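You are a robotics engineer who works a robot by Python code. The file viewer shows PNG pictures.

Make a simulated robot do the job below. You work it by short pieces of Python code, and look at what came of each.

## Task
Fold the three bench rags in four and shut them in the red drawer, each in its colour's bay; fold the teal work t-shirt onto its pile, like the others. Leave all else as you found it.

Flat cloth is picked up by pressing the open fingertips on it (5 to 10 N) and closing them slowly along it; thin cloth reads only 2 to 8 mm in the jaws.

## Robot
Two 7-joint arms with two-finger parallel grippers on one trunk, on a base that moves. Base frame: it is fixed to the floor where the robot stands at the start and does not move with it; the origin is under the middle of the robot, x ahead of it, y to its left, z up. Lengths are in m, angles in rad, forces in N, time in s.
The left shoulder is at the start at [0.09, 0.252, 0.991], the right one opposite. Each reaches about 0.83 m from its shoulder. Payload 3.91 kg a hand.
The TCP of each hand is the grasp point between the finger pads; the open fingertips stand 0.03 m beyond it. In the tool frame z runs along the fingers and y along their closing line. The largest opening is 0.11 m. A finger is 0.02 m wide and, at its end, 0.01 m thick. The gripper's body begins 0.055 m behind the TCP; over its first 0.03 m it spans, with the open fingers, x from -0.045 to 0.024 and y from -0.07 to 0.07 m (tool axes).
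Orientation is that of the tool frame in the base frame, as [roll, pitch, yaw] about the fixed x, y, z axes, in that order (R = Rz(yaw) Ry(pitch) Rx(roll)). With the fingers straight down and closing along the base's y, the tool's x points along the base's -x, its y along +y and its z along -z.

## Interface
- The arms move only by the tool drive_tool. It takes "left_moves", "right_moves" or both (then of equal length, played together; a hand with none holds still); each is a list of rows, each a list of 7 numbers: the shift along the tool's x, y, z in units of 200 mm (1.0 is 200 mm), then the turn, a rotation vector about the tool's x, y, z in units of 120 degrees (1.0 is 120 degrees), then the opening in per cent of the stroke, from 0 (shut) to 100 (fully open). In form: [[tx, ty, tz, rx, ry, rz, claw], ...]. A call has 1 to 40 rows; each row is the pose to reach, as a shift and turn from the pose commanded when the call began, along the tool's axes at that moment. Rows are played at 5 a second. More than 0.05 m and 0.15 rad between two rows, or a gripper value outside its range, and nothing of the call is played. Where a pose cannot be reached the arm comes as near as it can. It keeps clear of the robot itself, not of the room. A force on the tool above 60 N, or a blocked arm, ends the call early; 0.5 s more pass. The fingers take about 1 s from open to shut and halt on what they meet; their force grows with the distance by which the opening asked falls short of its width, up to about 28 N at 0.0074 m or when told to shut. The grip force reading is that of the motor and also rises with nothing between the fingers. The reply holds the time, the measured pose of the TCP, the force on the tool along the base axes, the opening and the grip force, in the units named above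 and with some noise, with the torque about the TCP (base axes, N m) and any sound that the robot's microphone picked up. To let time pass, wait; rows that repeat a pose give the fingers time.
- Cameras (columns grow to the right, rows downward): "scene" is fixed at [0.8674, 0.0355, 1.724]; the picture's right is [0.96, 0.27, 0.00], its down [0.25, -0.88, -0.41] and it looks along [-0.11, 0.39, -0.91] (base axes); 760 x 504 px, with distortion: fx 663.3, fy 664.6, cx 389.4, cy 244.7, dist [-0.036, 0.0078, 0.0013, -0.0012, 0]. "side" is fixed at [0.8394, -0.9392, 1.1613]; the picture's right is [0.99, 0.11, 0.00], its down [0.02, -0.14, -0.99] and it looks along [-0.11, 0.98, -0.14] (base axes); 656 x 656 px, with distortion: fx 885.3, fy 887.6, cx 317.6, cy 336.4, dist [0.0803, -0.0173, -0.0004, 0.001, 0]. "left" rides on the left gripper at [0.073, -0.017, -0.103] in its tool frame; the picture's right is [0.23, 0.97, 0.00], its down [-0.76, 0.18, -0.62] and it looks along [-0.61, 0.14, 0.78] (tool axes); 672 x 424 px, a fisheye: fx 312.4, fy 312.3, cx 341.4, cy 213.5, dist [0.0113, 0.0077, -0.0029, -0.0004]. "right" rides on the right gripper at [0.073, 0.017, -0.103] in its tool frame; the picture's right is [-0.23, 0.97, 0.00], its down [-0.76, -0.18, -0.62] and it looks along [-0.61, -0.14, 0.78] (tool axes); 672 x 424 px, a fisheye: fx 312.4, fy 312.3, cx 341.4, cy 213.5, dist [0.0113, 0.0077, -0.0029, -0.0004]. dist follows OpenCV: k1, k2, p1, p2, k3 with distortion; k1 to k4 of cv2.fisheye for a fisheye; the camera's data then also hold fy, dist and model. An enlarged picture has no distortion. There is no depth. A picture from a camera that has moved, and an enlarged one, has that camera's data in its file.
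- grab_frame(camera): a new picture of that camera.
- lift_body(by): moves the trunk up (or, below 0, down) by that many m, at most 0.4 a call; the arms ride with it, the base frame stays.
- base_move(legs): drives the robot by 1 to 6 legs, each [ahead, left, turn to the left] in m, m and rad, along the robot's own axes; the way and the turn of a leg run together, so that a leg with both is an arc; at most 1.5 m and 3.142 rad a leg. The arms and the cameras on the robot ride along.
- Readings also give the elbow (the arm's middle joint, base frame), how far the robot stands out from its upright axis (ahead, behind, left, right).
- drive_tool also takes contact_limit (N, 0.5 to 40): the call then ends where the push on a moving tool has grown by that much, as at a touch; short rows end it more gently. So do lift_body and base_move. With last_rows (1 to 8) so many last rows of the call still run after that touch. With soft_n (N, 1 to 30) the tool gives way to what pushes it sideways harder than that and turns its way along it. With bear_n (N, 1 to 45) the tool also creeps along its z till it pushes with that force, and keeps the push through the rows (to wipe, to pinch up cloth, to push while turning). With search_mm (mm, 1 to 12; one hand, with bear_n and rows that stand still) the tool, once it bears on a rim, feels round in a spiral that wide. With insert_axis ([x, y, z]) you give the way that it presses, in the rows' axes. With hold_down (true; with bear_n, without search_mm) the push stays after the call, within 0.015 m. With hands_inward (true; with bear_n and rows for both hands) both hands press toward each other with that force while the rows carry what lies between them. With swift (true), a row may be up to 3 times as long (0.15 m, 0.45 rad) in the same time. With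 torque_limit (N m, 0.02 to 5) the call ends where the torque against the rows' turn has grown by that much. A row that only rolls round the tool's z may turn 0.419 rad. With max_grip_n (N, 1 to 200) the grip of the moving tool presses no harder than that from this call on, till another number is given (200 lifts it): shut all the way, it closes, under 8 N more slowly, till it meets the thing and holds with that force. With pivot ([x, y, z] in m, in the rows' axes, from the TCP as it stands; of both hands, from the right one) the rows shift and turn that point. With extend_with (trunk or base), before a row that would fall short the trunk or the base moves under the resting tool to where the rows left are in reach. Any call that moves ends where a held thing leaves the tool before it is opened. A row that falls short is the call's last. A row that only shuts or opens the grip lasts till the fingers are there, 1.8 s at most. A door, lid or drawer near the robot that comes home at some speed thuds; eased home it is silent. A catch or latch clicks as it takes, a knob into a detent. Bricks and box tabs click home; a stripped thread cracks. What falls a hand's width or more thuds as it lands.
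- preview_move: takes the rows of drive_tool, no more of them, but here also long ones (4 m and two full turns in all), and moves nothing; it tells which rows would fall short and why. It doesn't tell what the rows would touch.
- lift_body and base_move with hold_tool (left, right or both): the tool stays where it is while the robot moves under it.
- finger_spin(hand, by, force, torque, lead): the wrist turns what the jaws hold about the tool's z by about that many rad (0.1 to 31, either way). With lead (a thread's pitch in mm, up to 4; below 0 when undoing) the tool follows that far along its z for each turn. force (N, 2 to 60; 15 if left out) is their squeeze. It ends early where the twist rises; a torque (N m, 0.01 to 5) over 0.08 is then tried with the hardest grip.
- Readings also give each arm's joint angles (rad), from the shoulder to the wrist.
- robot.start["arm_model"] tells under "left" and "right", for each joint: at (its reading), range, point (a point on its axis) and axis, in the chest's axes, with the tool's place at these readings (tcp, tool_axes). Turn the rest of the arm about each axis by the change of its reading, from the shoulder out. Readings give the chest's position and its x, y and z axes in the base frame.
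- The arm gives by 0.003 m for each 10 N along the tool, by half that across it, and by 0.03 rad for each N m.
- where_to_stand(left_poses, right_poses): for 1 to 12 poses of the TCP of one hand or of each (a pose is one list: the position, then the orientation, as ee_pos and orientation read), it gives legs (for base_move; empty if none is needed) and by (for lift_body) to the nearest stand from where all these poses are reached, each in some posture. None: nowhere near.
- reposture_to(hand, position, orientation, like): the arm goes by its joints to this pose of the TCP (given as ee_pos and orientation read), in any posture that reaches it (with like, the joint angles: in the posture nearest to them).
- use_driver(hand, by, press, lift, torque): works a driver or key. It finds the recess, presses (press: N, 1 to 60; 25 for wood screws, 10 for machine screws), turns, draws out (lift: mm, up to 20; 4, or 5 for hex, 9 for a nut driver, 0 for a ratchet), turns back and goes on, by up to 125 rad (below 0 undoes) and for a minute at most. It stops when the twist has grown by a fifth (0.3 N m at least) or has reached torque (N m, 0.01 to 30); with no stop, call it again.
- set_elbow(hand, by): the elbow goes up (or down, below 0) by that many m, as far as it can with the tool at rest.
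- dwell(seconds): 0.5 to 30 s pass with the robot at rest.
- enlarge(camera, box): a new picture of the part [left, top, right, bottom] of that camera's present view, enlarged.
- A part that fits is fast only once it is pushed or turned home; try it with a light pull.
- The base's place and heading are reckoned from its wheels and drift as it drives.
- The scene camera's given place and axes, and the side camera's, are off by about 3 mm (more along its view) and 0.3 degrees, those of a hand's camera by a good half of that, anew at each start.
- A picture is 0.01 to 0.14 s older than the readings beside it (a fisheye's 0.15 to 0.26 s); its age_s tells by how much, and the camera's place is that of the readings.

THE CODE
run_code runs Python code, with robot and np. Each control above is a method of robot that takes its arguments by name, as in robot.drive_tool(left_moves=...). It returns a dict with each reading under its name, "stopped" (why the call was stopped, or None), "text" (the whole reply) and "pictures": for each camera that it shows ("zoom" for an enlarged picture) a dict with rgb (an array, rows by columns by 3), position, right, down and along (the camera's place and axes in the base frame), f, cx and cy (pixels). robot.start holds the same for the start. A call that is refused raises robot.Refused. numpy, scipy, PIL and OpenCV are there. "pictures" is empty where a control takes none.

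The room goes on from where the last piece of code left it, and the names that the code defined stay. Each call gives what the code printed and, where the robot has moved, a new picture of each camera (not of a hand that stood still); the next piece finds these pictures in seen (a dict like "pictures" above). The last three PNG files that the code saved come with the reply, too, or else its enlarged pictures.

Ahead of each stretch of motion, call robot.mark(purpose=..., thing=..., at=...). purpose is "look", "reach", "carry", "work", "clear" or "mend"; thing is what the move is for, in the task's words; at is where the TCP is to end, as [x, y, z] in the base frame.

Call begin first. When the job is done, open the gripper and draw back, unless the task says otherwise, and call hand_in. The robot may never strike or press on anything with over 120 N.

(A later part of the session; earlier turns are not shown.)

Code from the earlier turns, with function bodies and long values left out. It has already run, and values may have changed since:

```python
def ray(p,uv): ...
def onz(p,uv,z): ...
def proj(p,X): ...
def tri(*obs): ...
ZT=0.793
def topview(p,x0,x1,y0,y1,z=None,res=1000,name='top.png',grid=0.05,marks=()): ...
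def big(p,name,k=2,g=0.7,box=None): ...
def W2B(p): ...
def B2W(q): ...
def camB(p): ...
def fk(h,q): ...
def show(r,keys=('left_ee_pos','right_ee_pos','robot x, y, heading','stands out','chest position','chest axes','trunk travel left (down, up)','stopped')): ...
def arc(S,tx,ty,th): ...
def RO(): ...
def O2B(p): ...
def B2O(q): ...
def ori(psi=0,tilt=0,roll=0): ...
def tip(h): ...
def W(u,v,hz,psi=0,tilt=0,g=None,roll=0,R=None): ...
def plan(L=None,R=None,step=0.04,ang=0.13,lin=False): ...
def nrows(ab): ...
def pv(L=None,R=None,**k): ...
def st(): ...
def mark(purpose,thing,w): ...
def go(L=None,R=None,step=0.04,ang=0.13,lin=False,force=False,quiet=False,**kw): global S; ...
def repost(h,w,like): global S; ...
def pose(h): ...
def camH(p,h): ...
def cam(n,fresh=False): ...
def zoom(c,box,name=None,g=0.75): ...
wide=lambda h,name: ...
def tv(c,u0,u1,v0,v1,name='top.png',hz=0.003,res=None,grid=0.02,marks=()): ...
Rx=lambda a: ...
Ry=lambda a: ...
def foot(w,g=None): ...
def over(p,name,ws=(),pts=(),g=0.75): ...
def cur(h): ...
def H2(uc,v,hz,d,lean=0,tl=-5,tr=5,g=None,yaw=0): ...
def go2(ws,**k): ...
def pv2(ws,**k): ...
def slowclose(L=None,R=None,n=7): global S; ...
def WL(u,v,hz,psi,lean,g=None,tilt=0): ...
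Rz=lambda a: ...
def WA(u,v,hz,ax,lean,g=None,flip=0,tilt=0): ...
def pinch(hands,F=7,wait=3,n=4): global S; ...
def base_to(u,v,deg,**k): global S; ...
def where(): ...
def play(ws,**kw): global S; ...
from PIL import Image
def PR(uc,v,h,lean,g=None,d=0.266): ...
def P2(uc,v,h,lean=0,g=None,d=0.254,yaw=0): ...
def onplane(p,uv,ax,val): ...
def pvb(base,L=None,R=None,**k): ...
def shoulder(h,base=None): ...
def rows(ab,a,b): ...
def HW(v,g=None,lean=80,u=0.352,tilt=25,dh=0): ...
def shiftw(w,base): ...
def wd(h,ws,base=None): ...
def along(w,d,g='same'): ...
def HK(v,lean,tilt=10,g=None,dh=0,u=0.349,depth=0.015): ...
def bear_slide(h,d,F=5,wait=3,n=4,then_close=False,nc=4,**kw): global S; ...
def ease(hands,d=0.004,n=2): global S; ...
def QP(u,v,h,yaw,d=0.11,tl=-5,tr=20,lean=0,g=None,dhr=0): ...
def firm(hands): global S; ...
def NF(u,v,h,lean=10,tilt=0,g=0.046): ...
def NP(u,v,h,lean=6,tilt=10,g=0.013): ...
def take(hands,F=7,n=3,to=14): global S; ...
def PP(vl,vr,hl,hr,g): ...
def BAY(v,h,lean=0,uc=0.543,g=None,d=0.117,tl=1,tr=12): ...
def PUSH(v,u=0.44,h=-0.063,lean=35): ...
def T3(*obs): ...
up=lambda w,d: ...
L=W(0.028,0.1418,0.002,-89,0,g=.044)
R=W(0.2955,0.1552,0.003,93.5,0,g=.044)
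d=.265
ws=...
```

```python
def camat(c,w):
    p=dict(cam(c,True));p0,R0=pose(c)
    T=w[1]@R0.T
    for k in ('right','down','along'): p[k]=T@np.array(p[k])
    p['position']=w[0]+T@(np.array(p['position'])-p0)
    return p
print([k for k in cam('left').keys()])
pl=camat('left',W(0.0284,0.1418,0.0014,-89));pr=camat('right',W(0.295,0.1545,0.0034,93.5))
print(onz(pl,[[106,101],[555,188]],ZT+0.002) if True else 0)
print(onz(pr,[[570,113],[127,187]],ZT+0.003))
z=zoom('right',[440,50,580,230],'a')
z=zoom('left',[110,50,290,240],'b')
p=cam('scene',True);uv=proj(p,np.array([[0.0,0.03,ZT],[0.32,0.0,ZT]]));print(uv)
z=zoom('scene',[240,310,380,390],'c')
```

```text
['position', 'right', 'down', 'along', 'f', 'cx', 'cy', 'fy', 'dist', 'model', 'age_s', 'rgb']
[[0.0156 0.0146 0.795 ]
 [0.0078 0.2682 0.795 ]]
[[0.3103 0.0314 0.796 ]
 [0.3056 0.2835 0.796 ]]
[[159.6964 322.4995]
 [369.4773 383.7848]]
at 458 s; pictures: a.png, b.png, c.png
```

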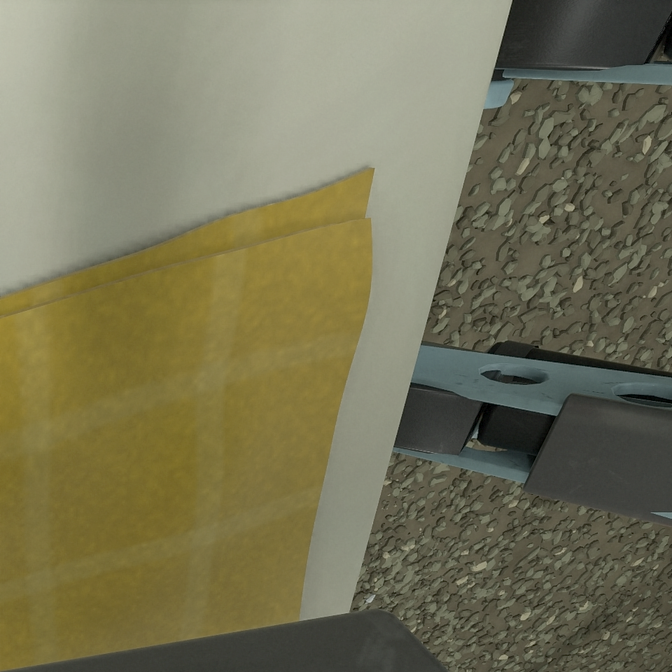

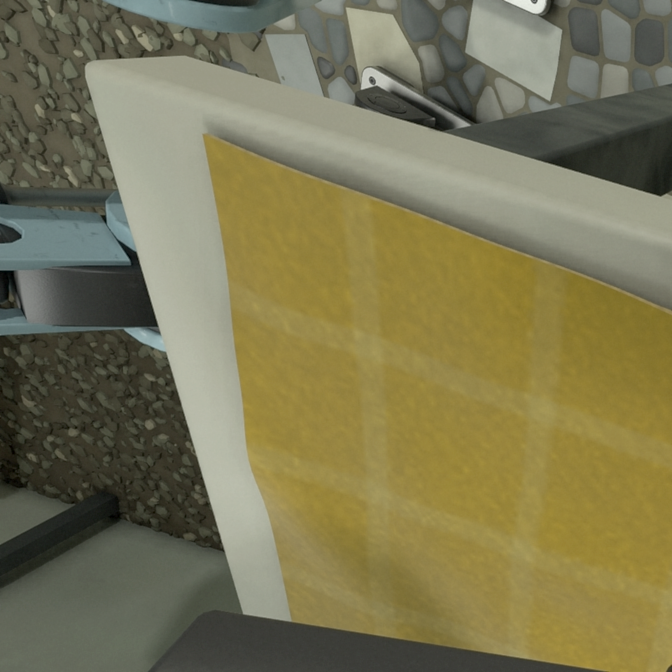

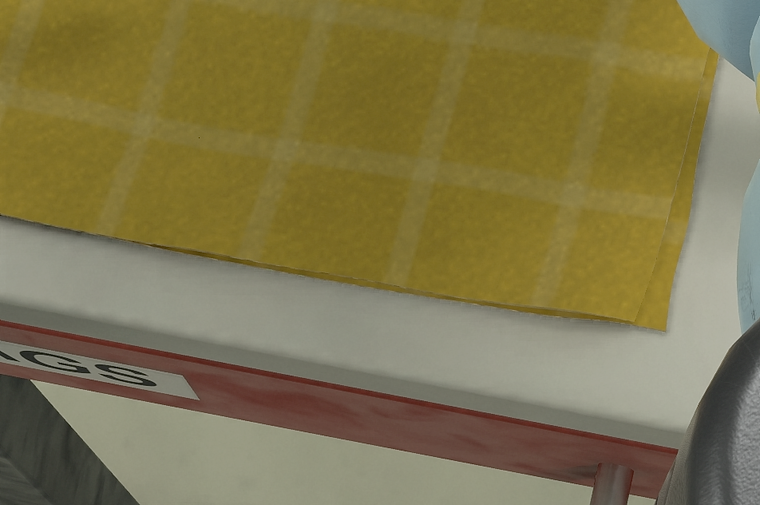

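```python
ws=[P2(.15,.153,.016,-13,g=.026,d=d),P2(.15,.164,.03,-9,g=.03,d=d),P2(.15,.160,.048,-5,g=.03,d=d),P2(.15,.13,.042,0,g=.03,d=.262),P2(.15,.118,.025,0,g=.03,d=.26)]
mark('mend','yellow rag',ws[-1][1])
go2(ws,step=0.03)
q=tv('scene',-0.04,0.36,-0.1,0.3,'a.png')
q=tv('left',-0.04,0.2,-0.03,0.21,'b.png')
q=tv('right',0.12,0.36,-0.03,0.21,'c.png')
```

```text
left tip [0.0201 0.1184 0.0254] z [ 0.   -0.01 -1.  ] y [-0.    1.   -0.01] w 0.0299 gf 0.2 F [ 0.6 -2.4  1.3] elb [-0.26 -0.02  1.1 ] q [ 1.63  0.63 -1.57  1.61  1.32 -1.4  -0.38]
right tip [0.2797 0.1178 0.0253] z [ 0.    0.01 -1.  ] y [-0.   -1.   -0.01] w 0.0299 gf 0.1 F [ 0.4 -0.4  0. ] elb [ 0.48 -0.12  1.09] q [ 1.62  0.3  -1.51  1.28  1.28 -1.45 -0.75]
t 459.5 stopped None {"left joints allow a turn about the tool's z of": [2.618, -3.491], "right joints allow a turn about the tool's z of": [4.363, -2.269], 'stops so far': 1}
at 459 s; pictures: scene, right, left, side, a.png, b.png, c.png
```

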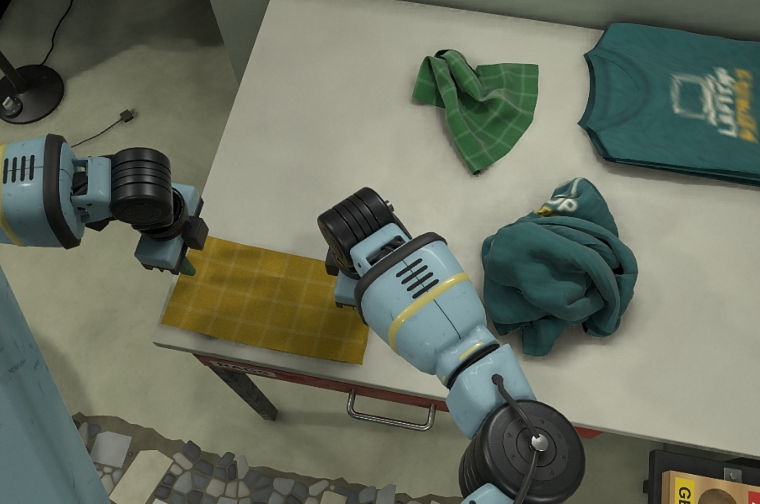

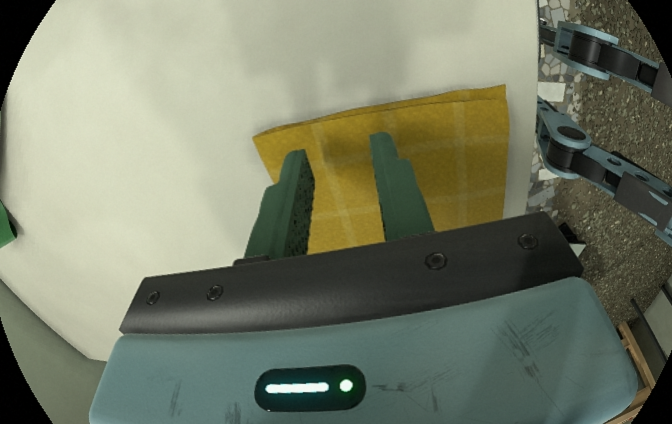

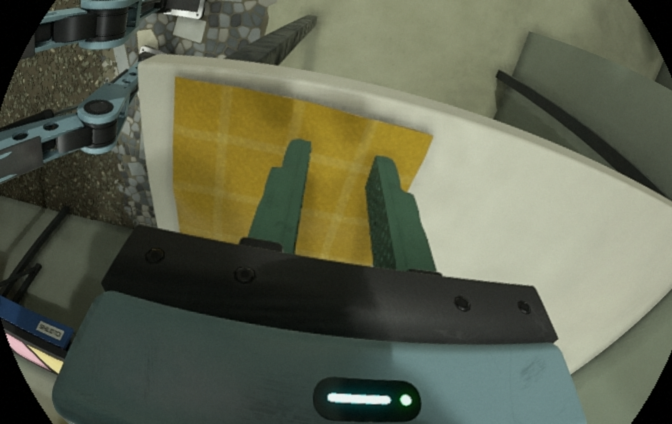

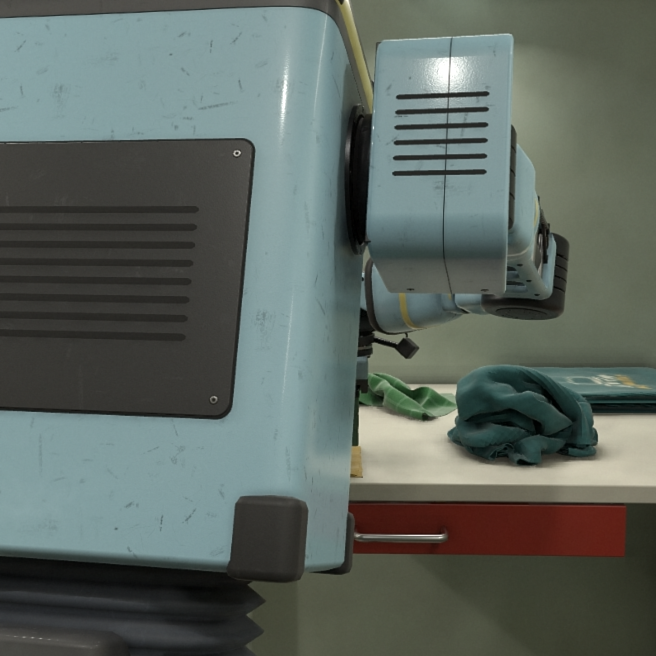

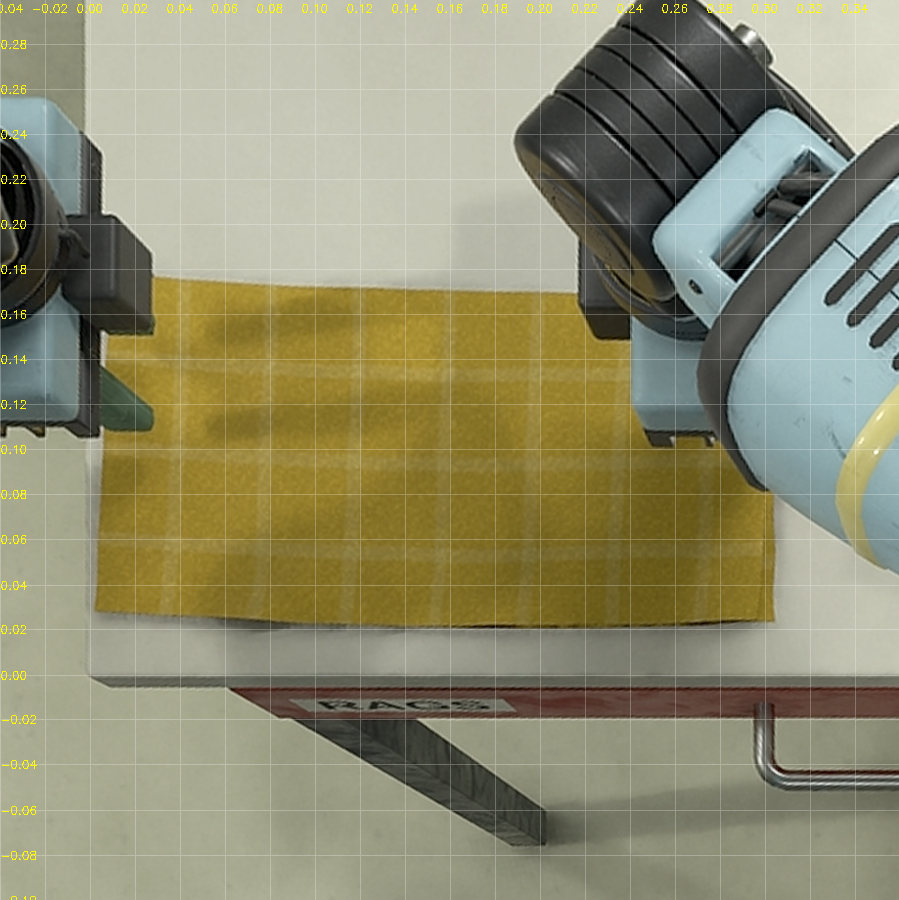

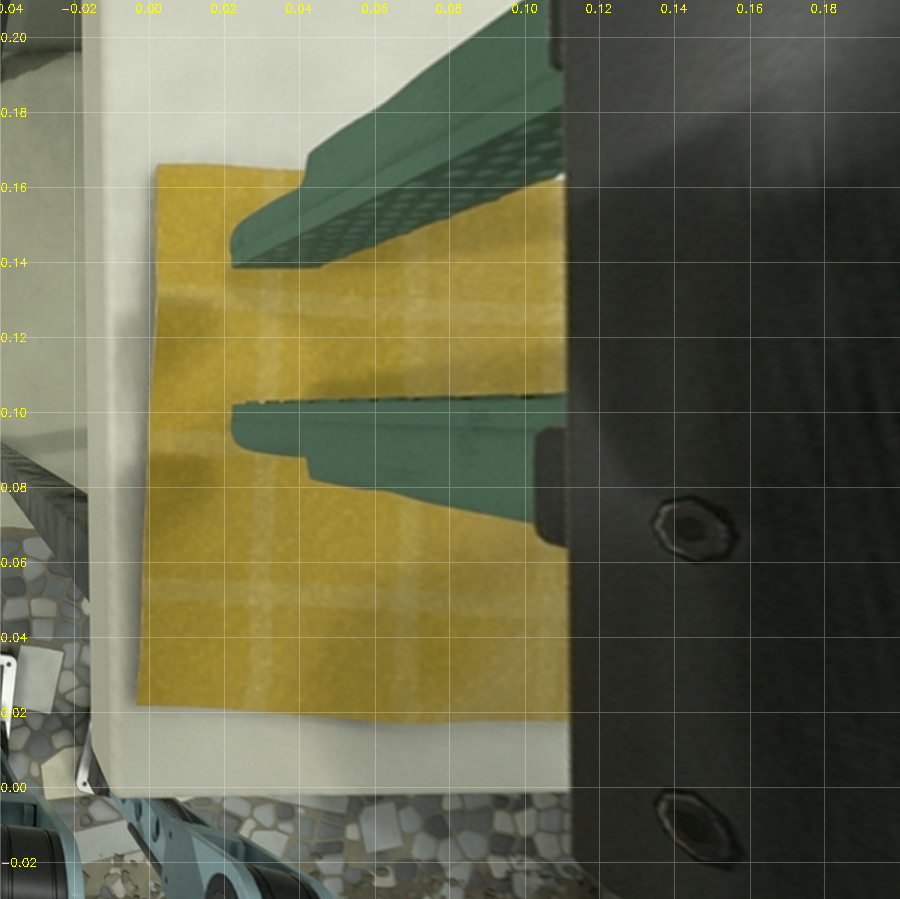

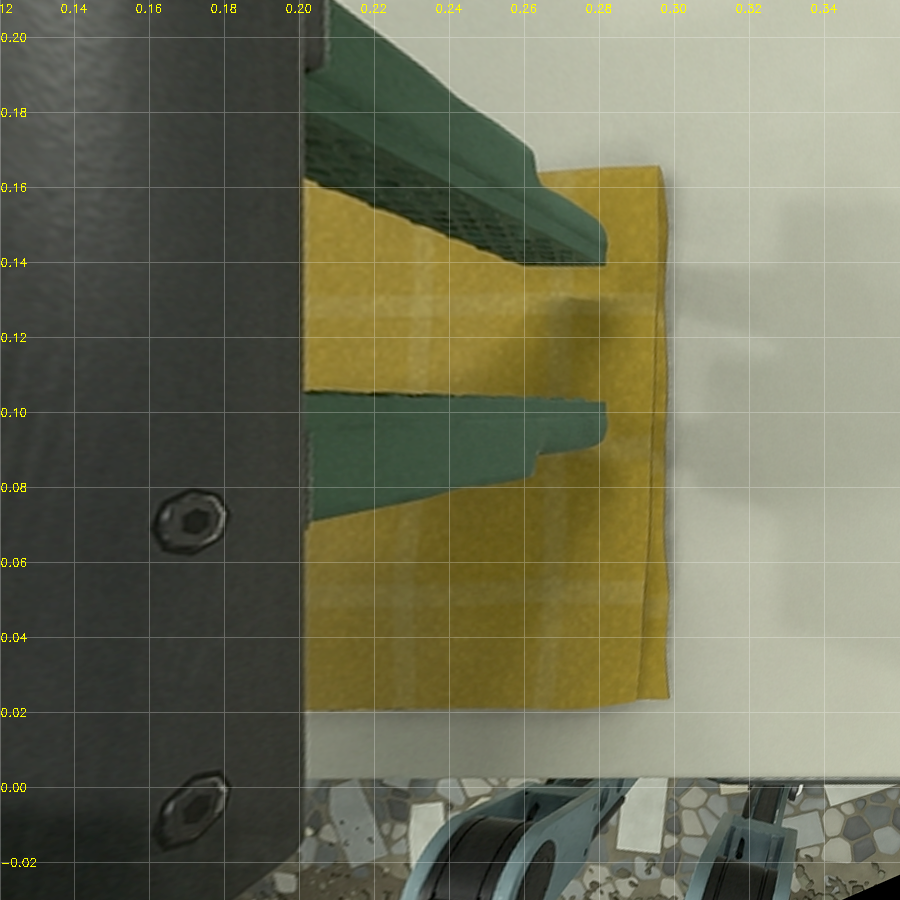

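```python
L=W(0.0175,0.124,0.004,-91,0,g=.03);R=W(0.279,0.123,0.005,90,0,g=.03)
mark('mend','yellow rag',R)
go(L=[L],R=[R],quiet=True,step=0.015)
take(['left','right'],F=6,n=2)
q=tv('scene',-0.04,0.36,-0.1,0.3,'a.png')
q=tv('left',-0.04,0.2,-0.03,0.21,'b.png')
q=tv('right',0.12,0.36,-0.03,0.21,'c.png')
```

```text
pressed [('left', 0.0022, 6.2, 0.0145), ('right', 0.0043, 5.8, 0.0139)] 461.5
left tip [0.0171 0.1239 0.0029] z [-0.  0. -1.] y [0.02 1.   0.  ] w 0.0023 gf 28.1 F [ 0.3 -2.4  2.3] elb [-0.26 -0.02  1.1 ] q [ 1.62  0.61 -1.61  1.57  1.3  -1.35 -0.42]
right tip [0.2782 0.1224 0.0046] z [-0. -0. -1.] y [ 0. -1.  0.] w 0.0026 gf 27.6 F [ 0.1 -0.5  2.4] elb [ 0.47 -0.11  1.08] q [ 1.58  0.26 -1.51  1.21  1.27 -1.42 -0.8 ]
t 462.2 stopped None {"left joints allow a turn about the tool's z of": [2.618, -3.491], "right joints allow a turn about the tool's z of": [4.363, -2.094], 'stops so far': 1}
at 462 s; pictures: scene, right, left, side, a.png, b.png, c.png
```

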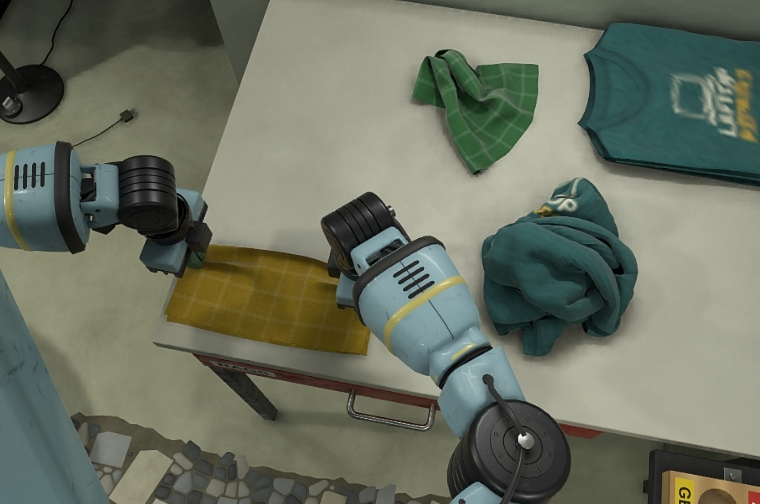

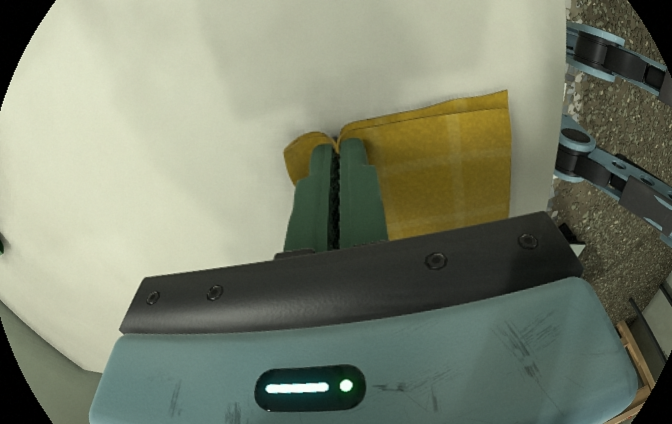

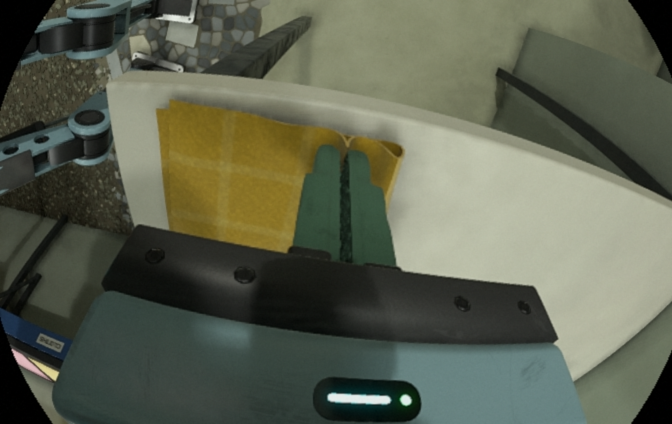

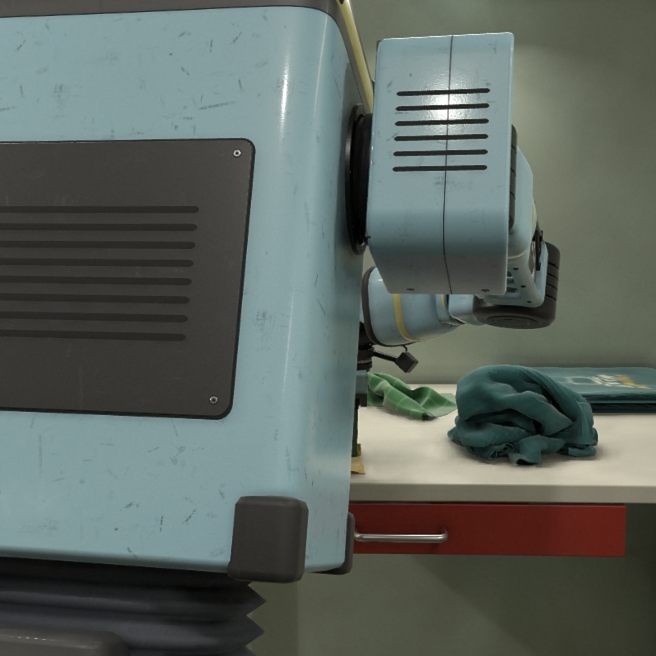

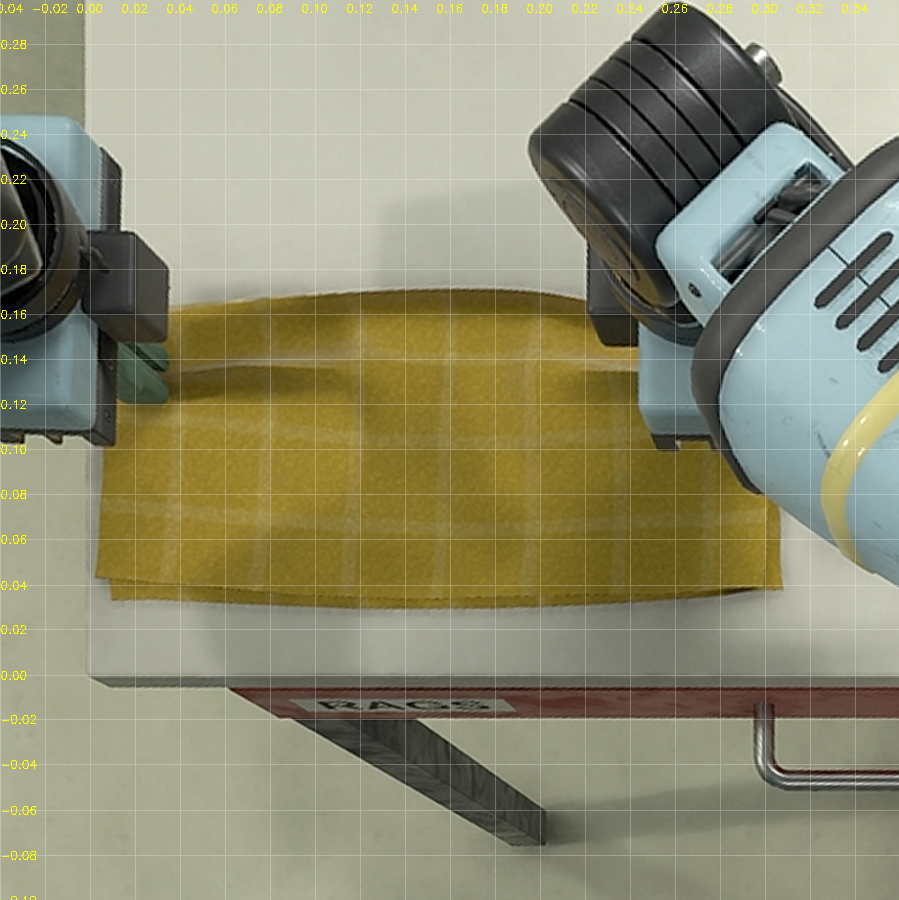

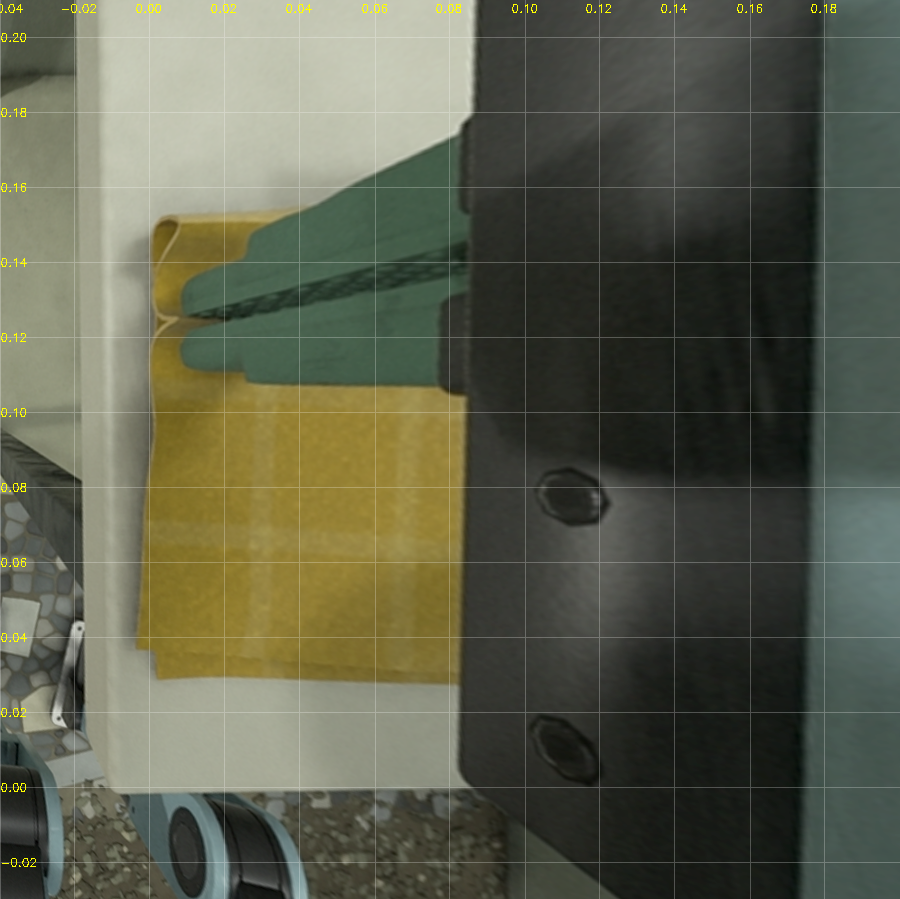

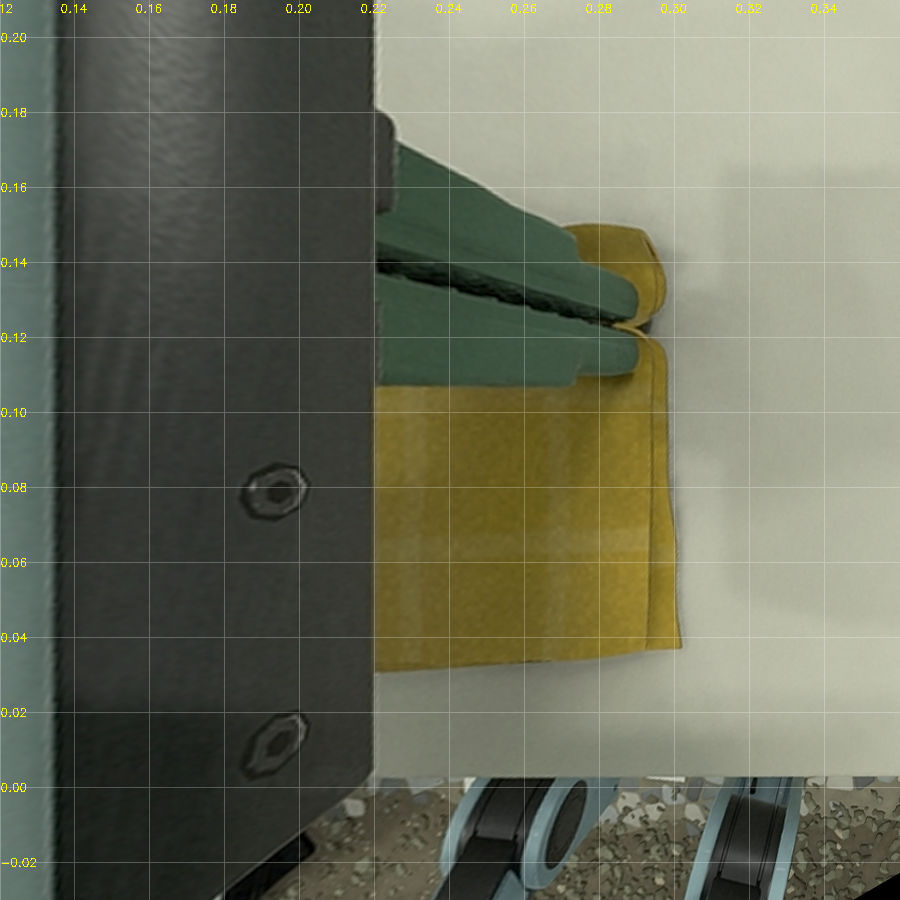

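```python
z=zoom('right',[270,100,390,190],'a')
z=zoom('left',[290,100,420,190],'b')
z=zoom('scene',[160,230,380,370],'c')
```

```text
at 462 s; pictures: a.png, b.png, c.png
```

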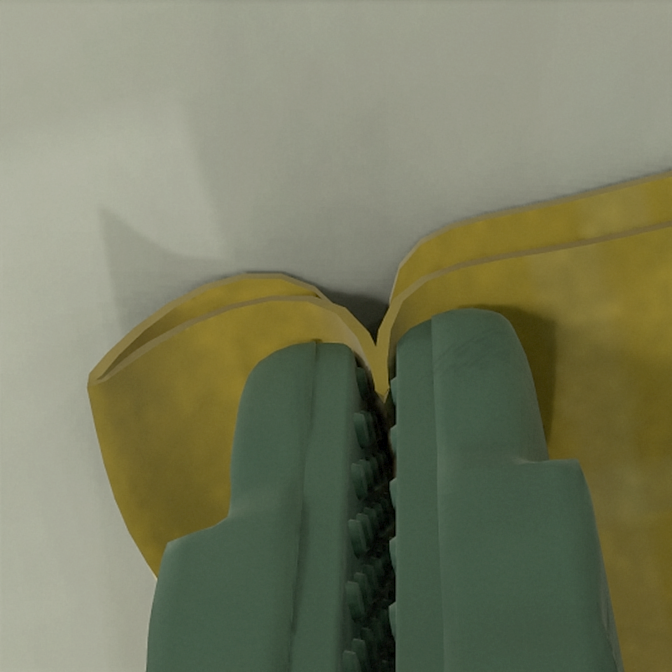

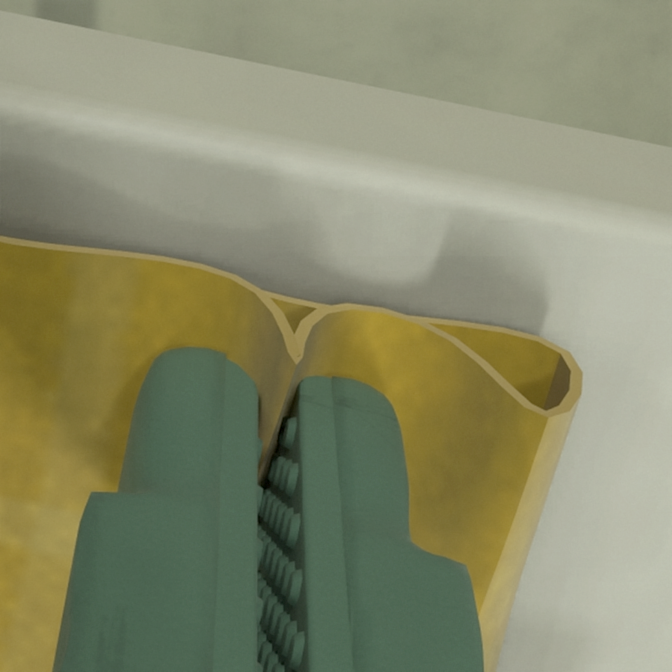

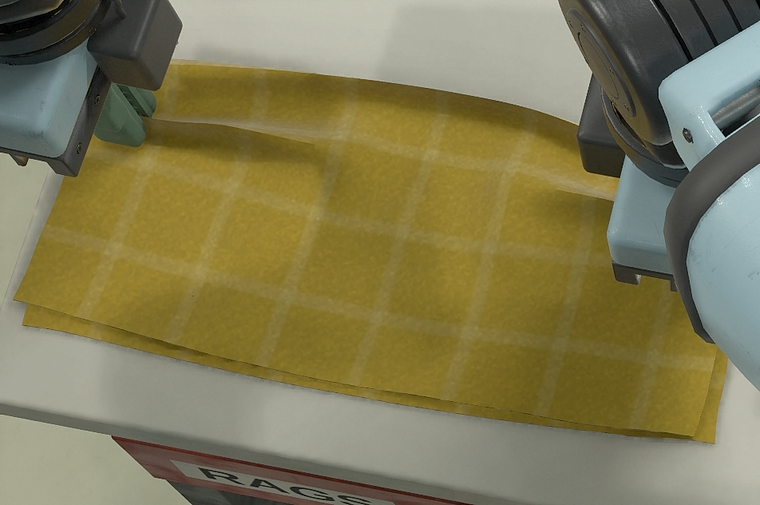

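```python
L=W(0.017,0.127,0.017,-91,0);R=W(0.279,0.127,0.021,90,0)
mark('mend','yellow rag',R)
go(L=[L],R=[R],step=0.01)
z=zoom('right',[270,80,420,190],'a')
z=zoom('left',[270,80,420,190],'b')
q=tv('scene',-0.04,0.36,-0.1,0.3,'c.png')
```

```text
left tip [0.0172 0.1276 0.0172] z [-0. -0. -1.] y [ 0.02  1.   -0.  ] w 0.0023 gf 28.1 F [ 0.3 -2.3  1.5] elb [-0.26 -0.02  1.1 ] q [ 1.64  0.62 -1.6   1.57  1.32 -1.37 -0.43]
right tip [0.2793 0.1269 0.0201] z [ 0. -0. -1.] y [-0. -1.  0.] w 0.0026 gf 28.2 F [ 0.2 -0.6 -0.6] elb [ 0.46 -0.11  1.08] q [ 1.61  0.26 -1.5   1.21  1.28 -1.45 -0.8 ]
t 463.2 stopped None {"left joints allow a turn about the tool's z of": [2.618, -3.491], "right joints allow a turn about the tool's z of": [4.363, -2.094], 'stops so far': 1}
at 463 s; pictures: scene, right, left, side, a.png, b.png, c.png
```

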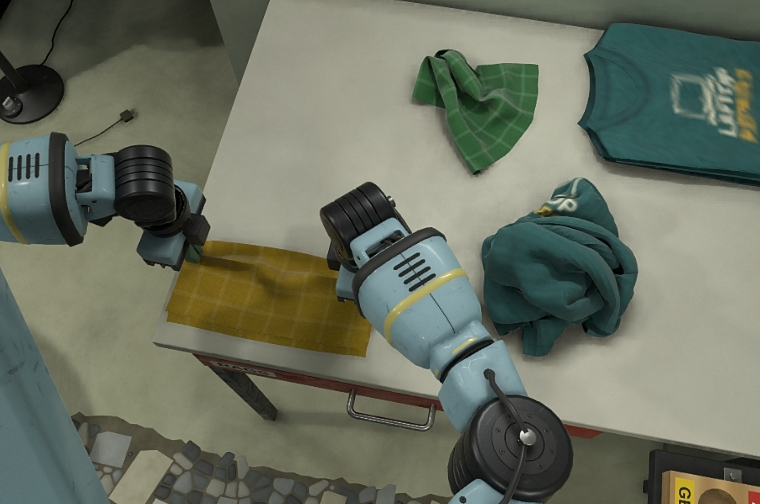

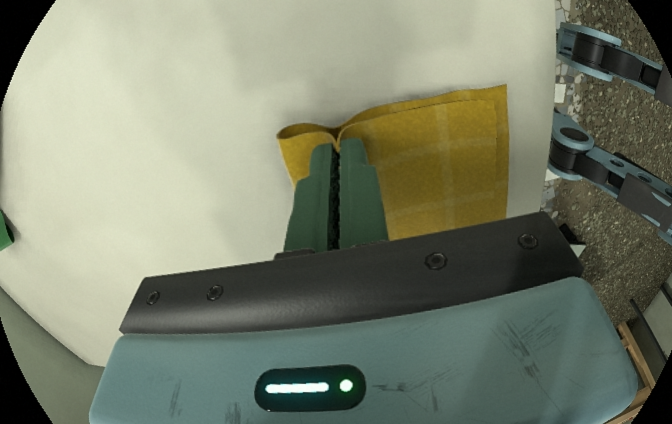

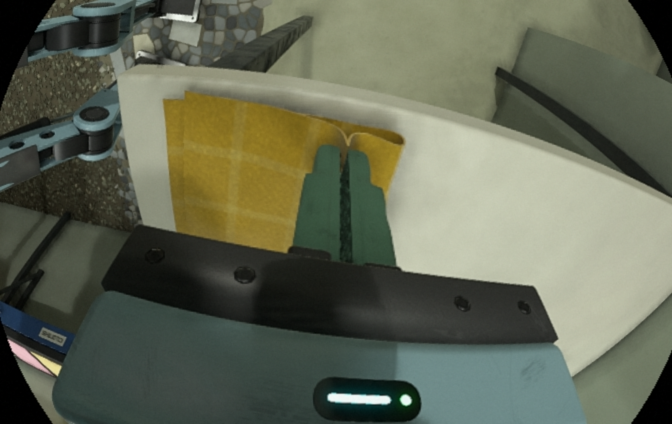

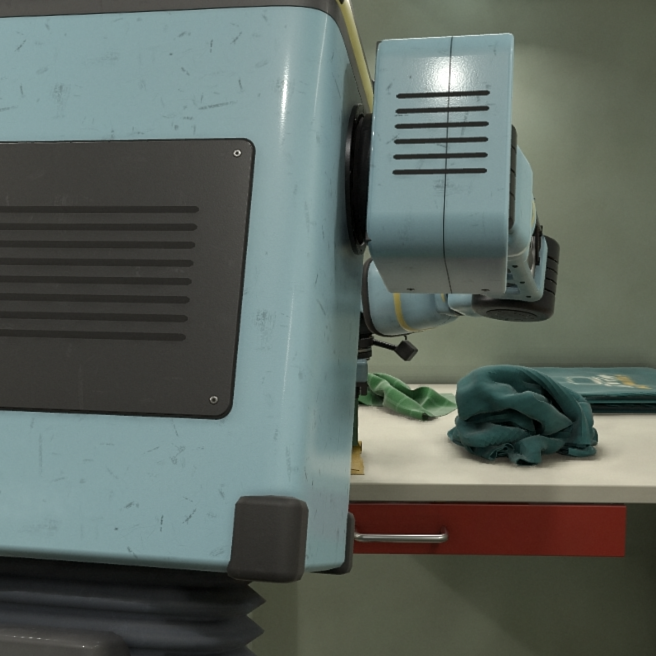

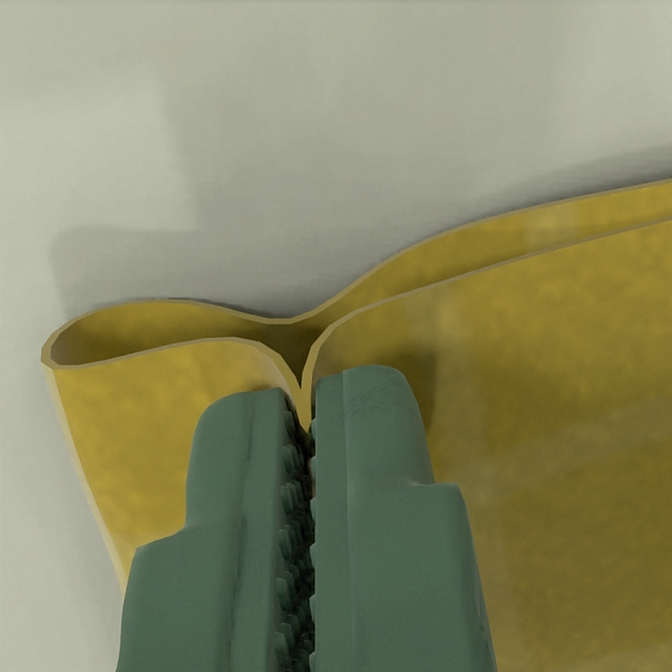

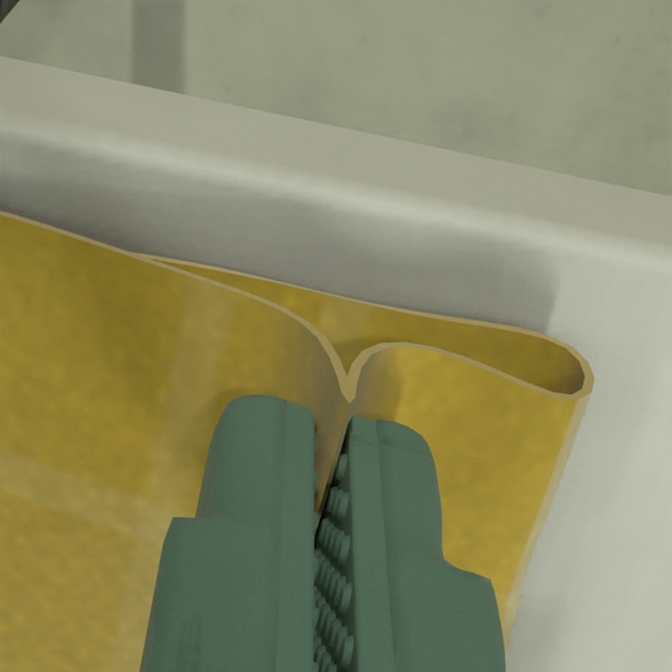

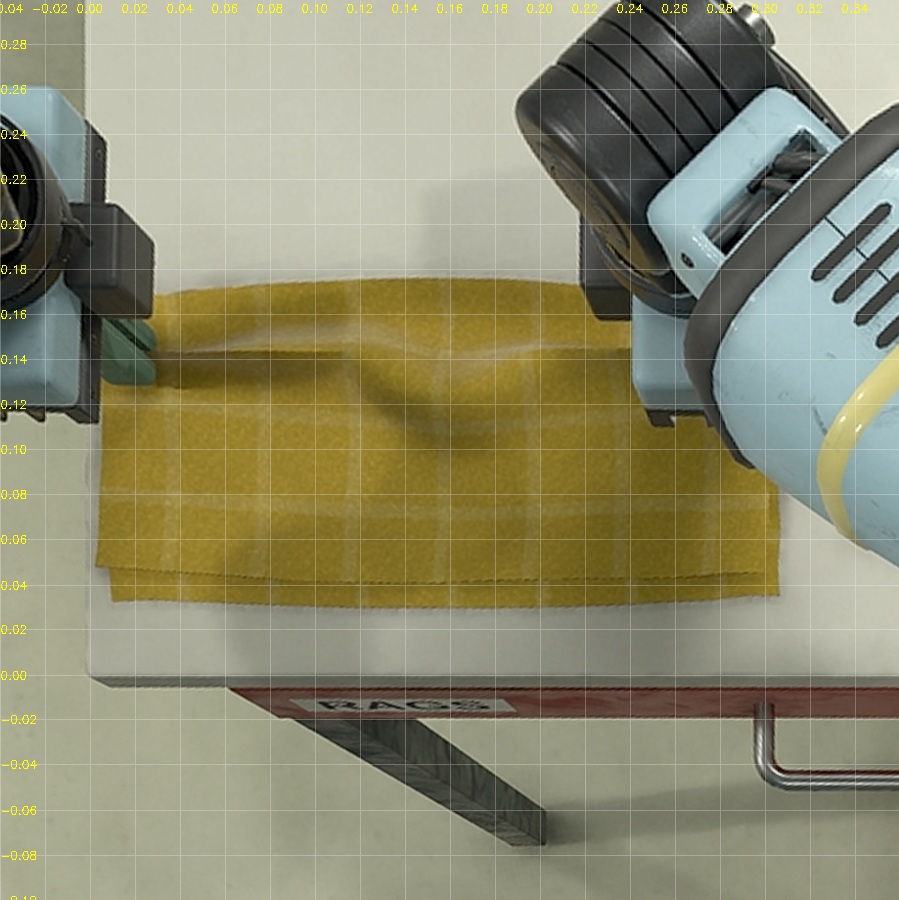

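```python
Ls=[W(0.017,0.132,0.013,-91,0),W(0.017,0.135,0.014,-91,0,g=.018),W(0.017,0.142,0.022,-91,0,g=.026),W(0.02,0.145,0.06,-95,0,g=.034)]
Rs=[W(0.279,0.135,0.016,90,0),W(0.279,0.138,0.016,90,0,g=.018),W(0.279,0.145,0.024,90,0,g=.026),W(0.283,0.135,0.06,90,0,g=.028)]
mark('clear','yellow rag',Rs[-1])
go(L=Ls,R=Rs,step=0.02)
q=tv('scene',-0.04,0.36,-0.1,0.3,'c.png')
z=zoom('right',[250,40,520,220],'a')
z=zoom('left',[170,40,440,220],'b')
```

```text
left tip [0.0197 0.144  0.0599] z [ 0. -0. -1.] y [ 0.08  1.   -0.  ] w 0.0339 gf 0.1 F [ 0.3 -2.4  1.5] elb [-0.26 -0.01  1.12] q [ 1.7   0.61 -1.55  1.54  1.38 -1.45 -0.53]
right tip [0.2837 0.1345 0.06  ] z [-0.  0. -1.] y [-0. -1. -0.] w 0.029 gf 0.1 F [ 0.1 -0.5 -0.5] elb [ 0.47 -0.11  1.1 ] q [ 1.66  0.27 -1.45  1.23  1.31 -1.52 -0.8 ]
t 465.1 stopped None {"left joints allow a turn about the tool's z of": [2.443, -3.491], "right joints allow a turn about the tool's z of": [4.538, -2.094], 'stops so far': 1}
at 465 s; pictures: scene, right, left, side, c.png, a.png, b.png
```

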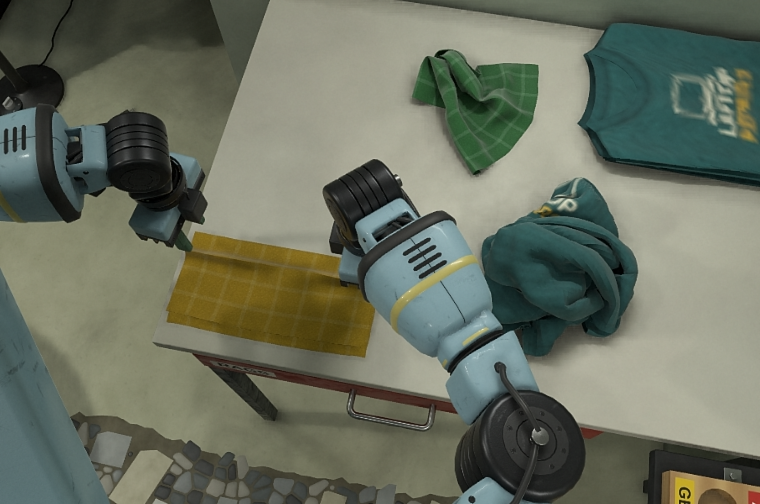

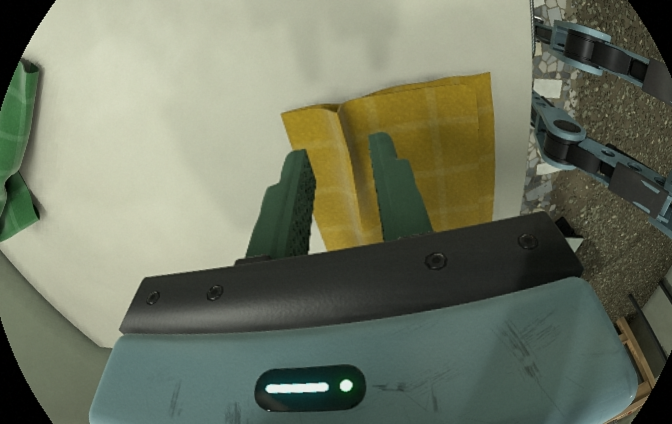

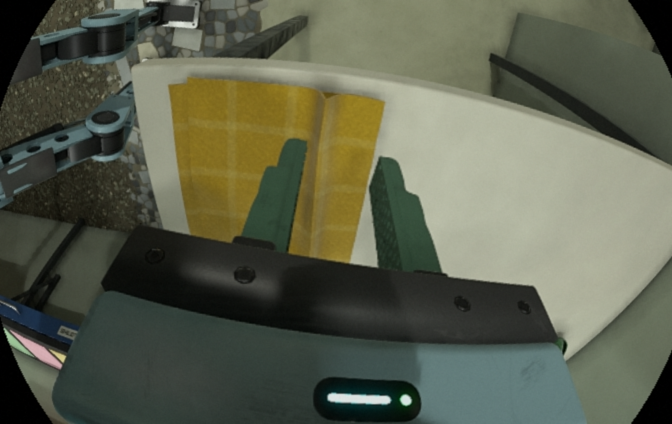

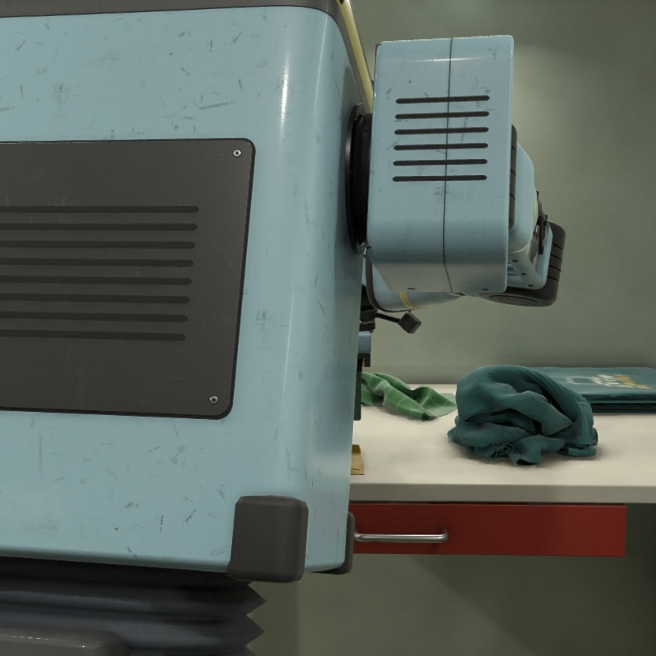

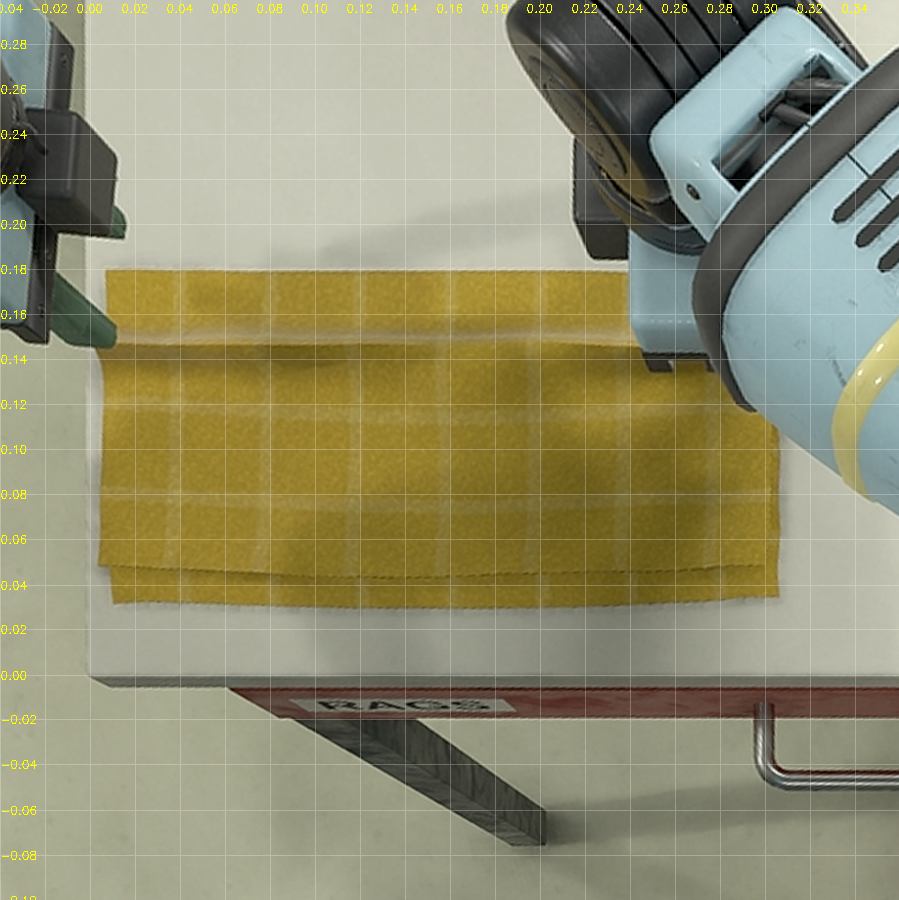

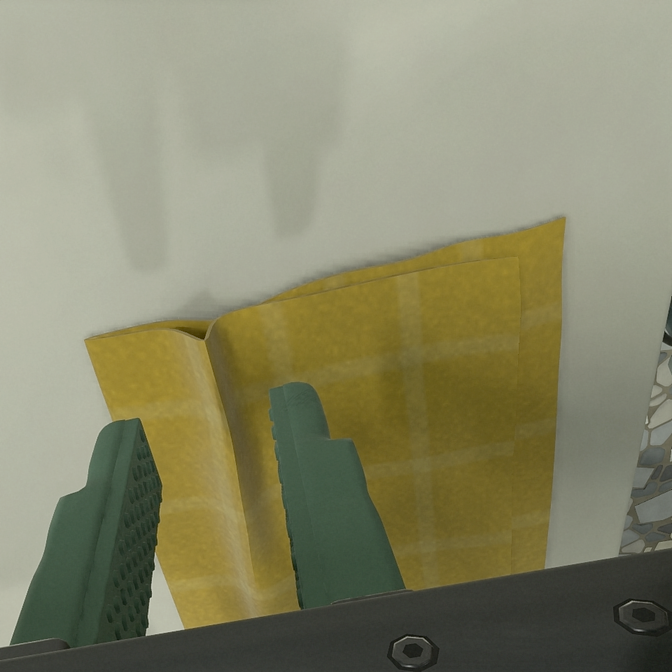

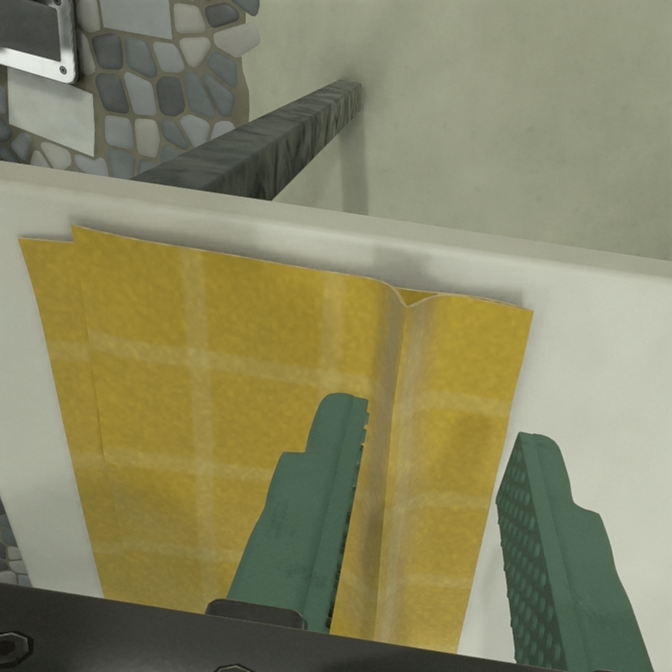

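```python
hk=HK(-0.042,20,g=.028)
Rs=[WL(.31,.03,.06,90,8,g=.028,tilt=4),WL(.335,-.06,.04,90,17,g=.028,tilt=8),along(hk,-0.075)]
Ls=[W(0.06,0.155,0.068,-125,0,g=.04),W(0.115,0.16,0.058,-160,0,g=.044),W(0.148,0.16,0.035,-180,0,g=.044)]
print(wd('right',Rs+[HK(-0.0395,20),HK(-0.18,9),HK(-0.255,2),HK(-0.26,2,tilt=18,dh=.03),WL(.36,-.255,-.005,88,-6,tilt=25)]),wd('left',Ls))
print(pv(None,Rs+[HK(-0.0395,20,g=.027),HK(-0.18,9),HK(-0.255,2),HK(-0.26,2,tilt=18,dh=.03),WL(.36,-.255,-.005,88,-6,tilt=25),WL(.33,-.15,.03,75,0,tilt=12)])[1])
print(pv(Ls,Rs)[1])
print(tip('right'),Rs[-1][0]+0.03*Rs[-1][1][:,2])
```

```text
[0.426, 0.322, 0.342, 0.406, 0.329, 0.299, 0.281, 0.284] [0.526, 0.556, 0.577]
every row is in reach
every row is in reach
[0.2837 0.1345 0.853 ] [ 0.3594 -0.0622  0.7845]
at 465 s; pictures: scene, side
```

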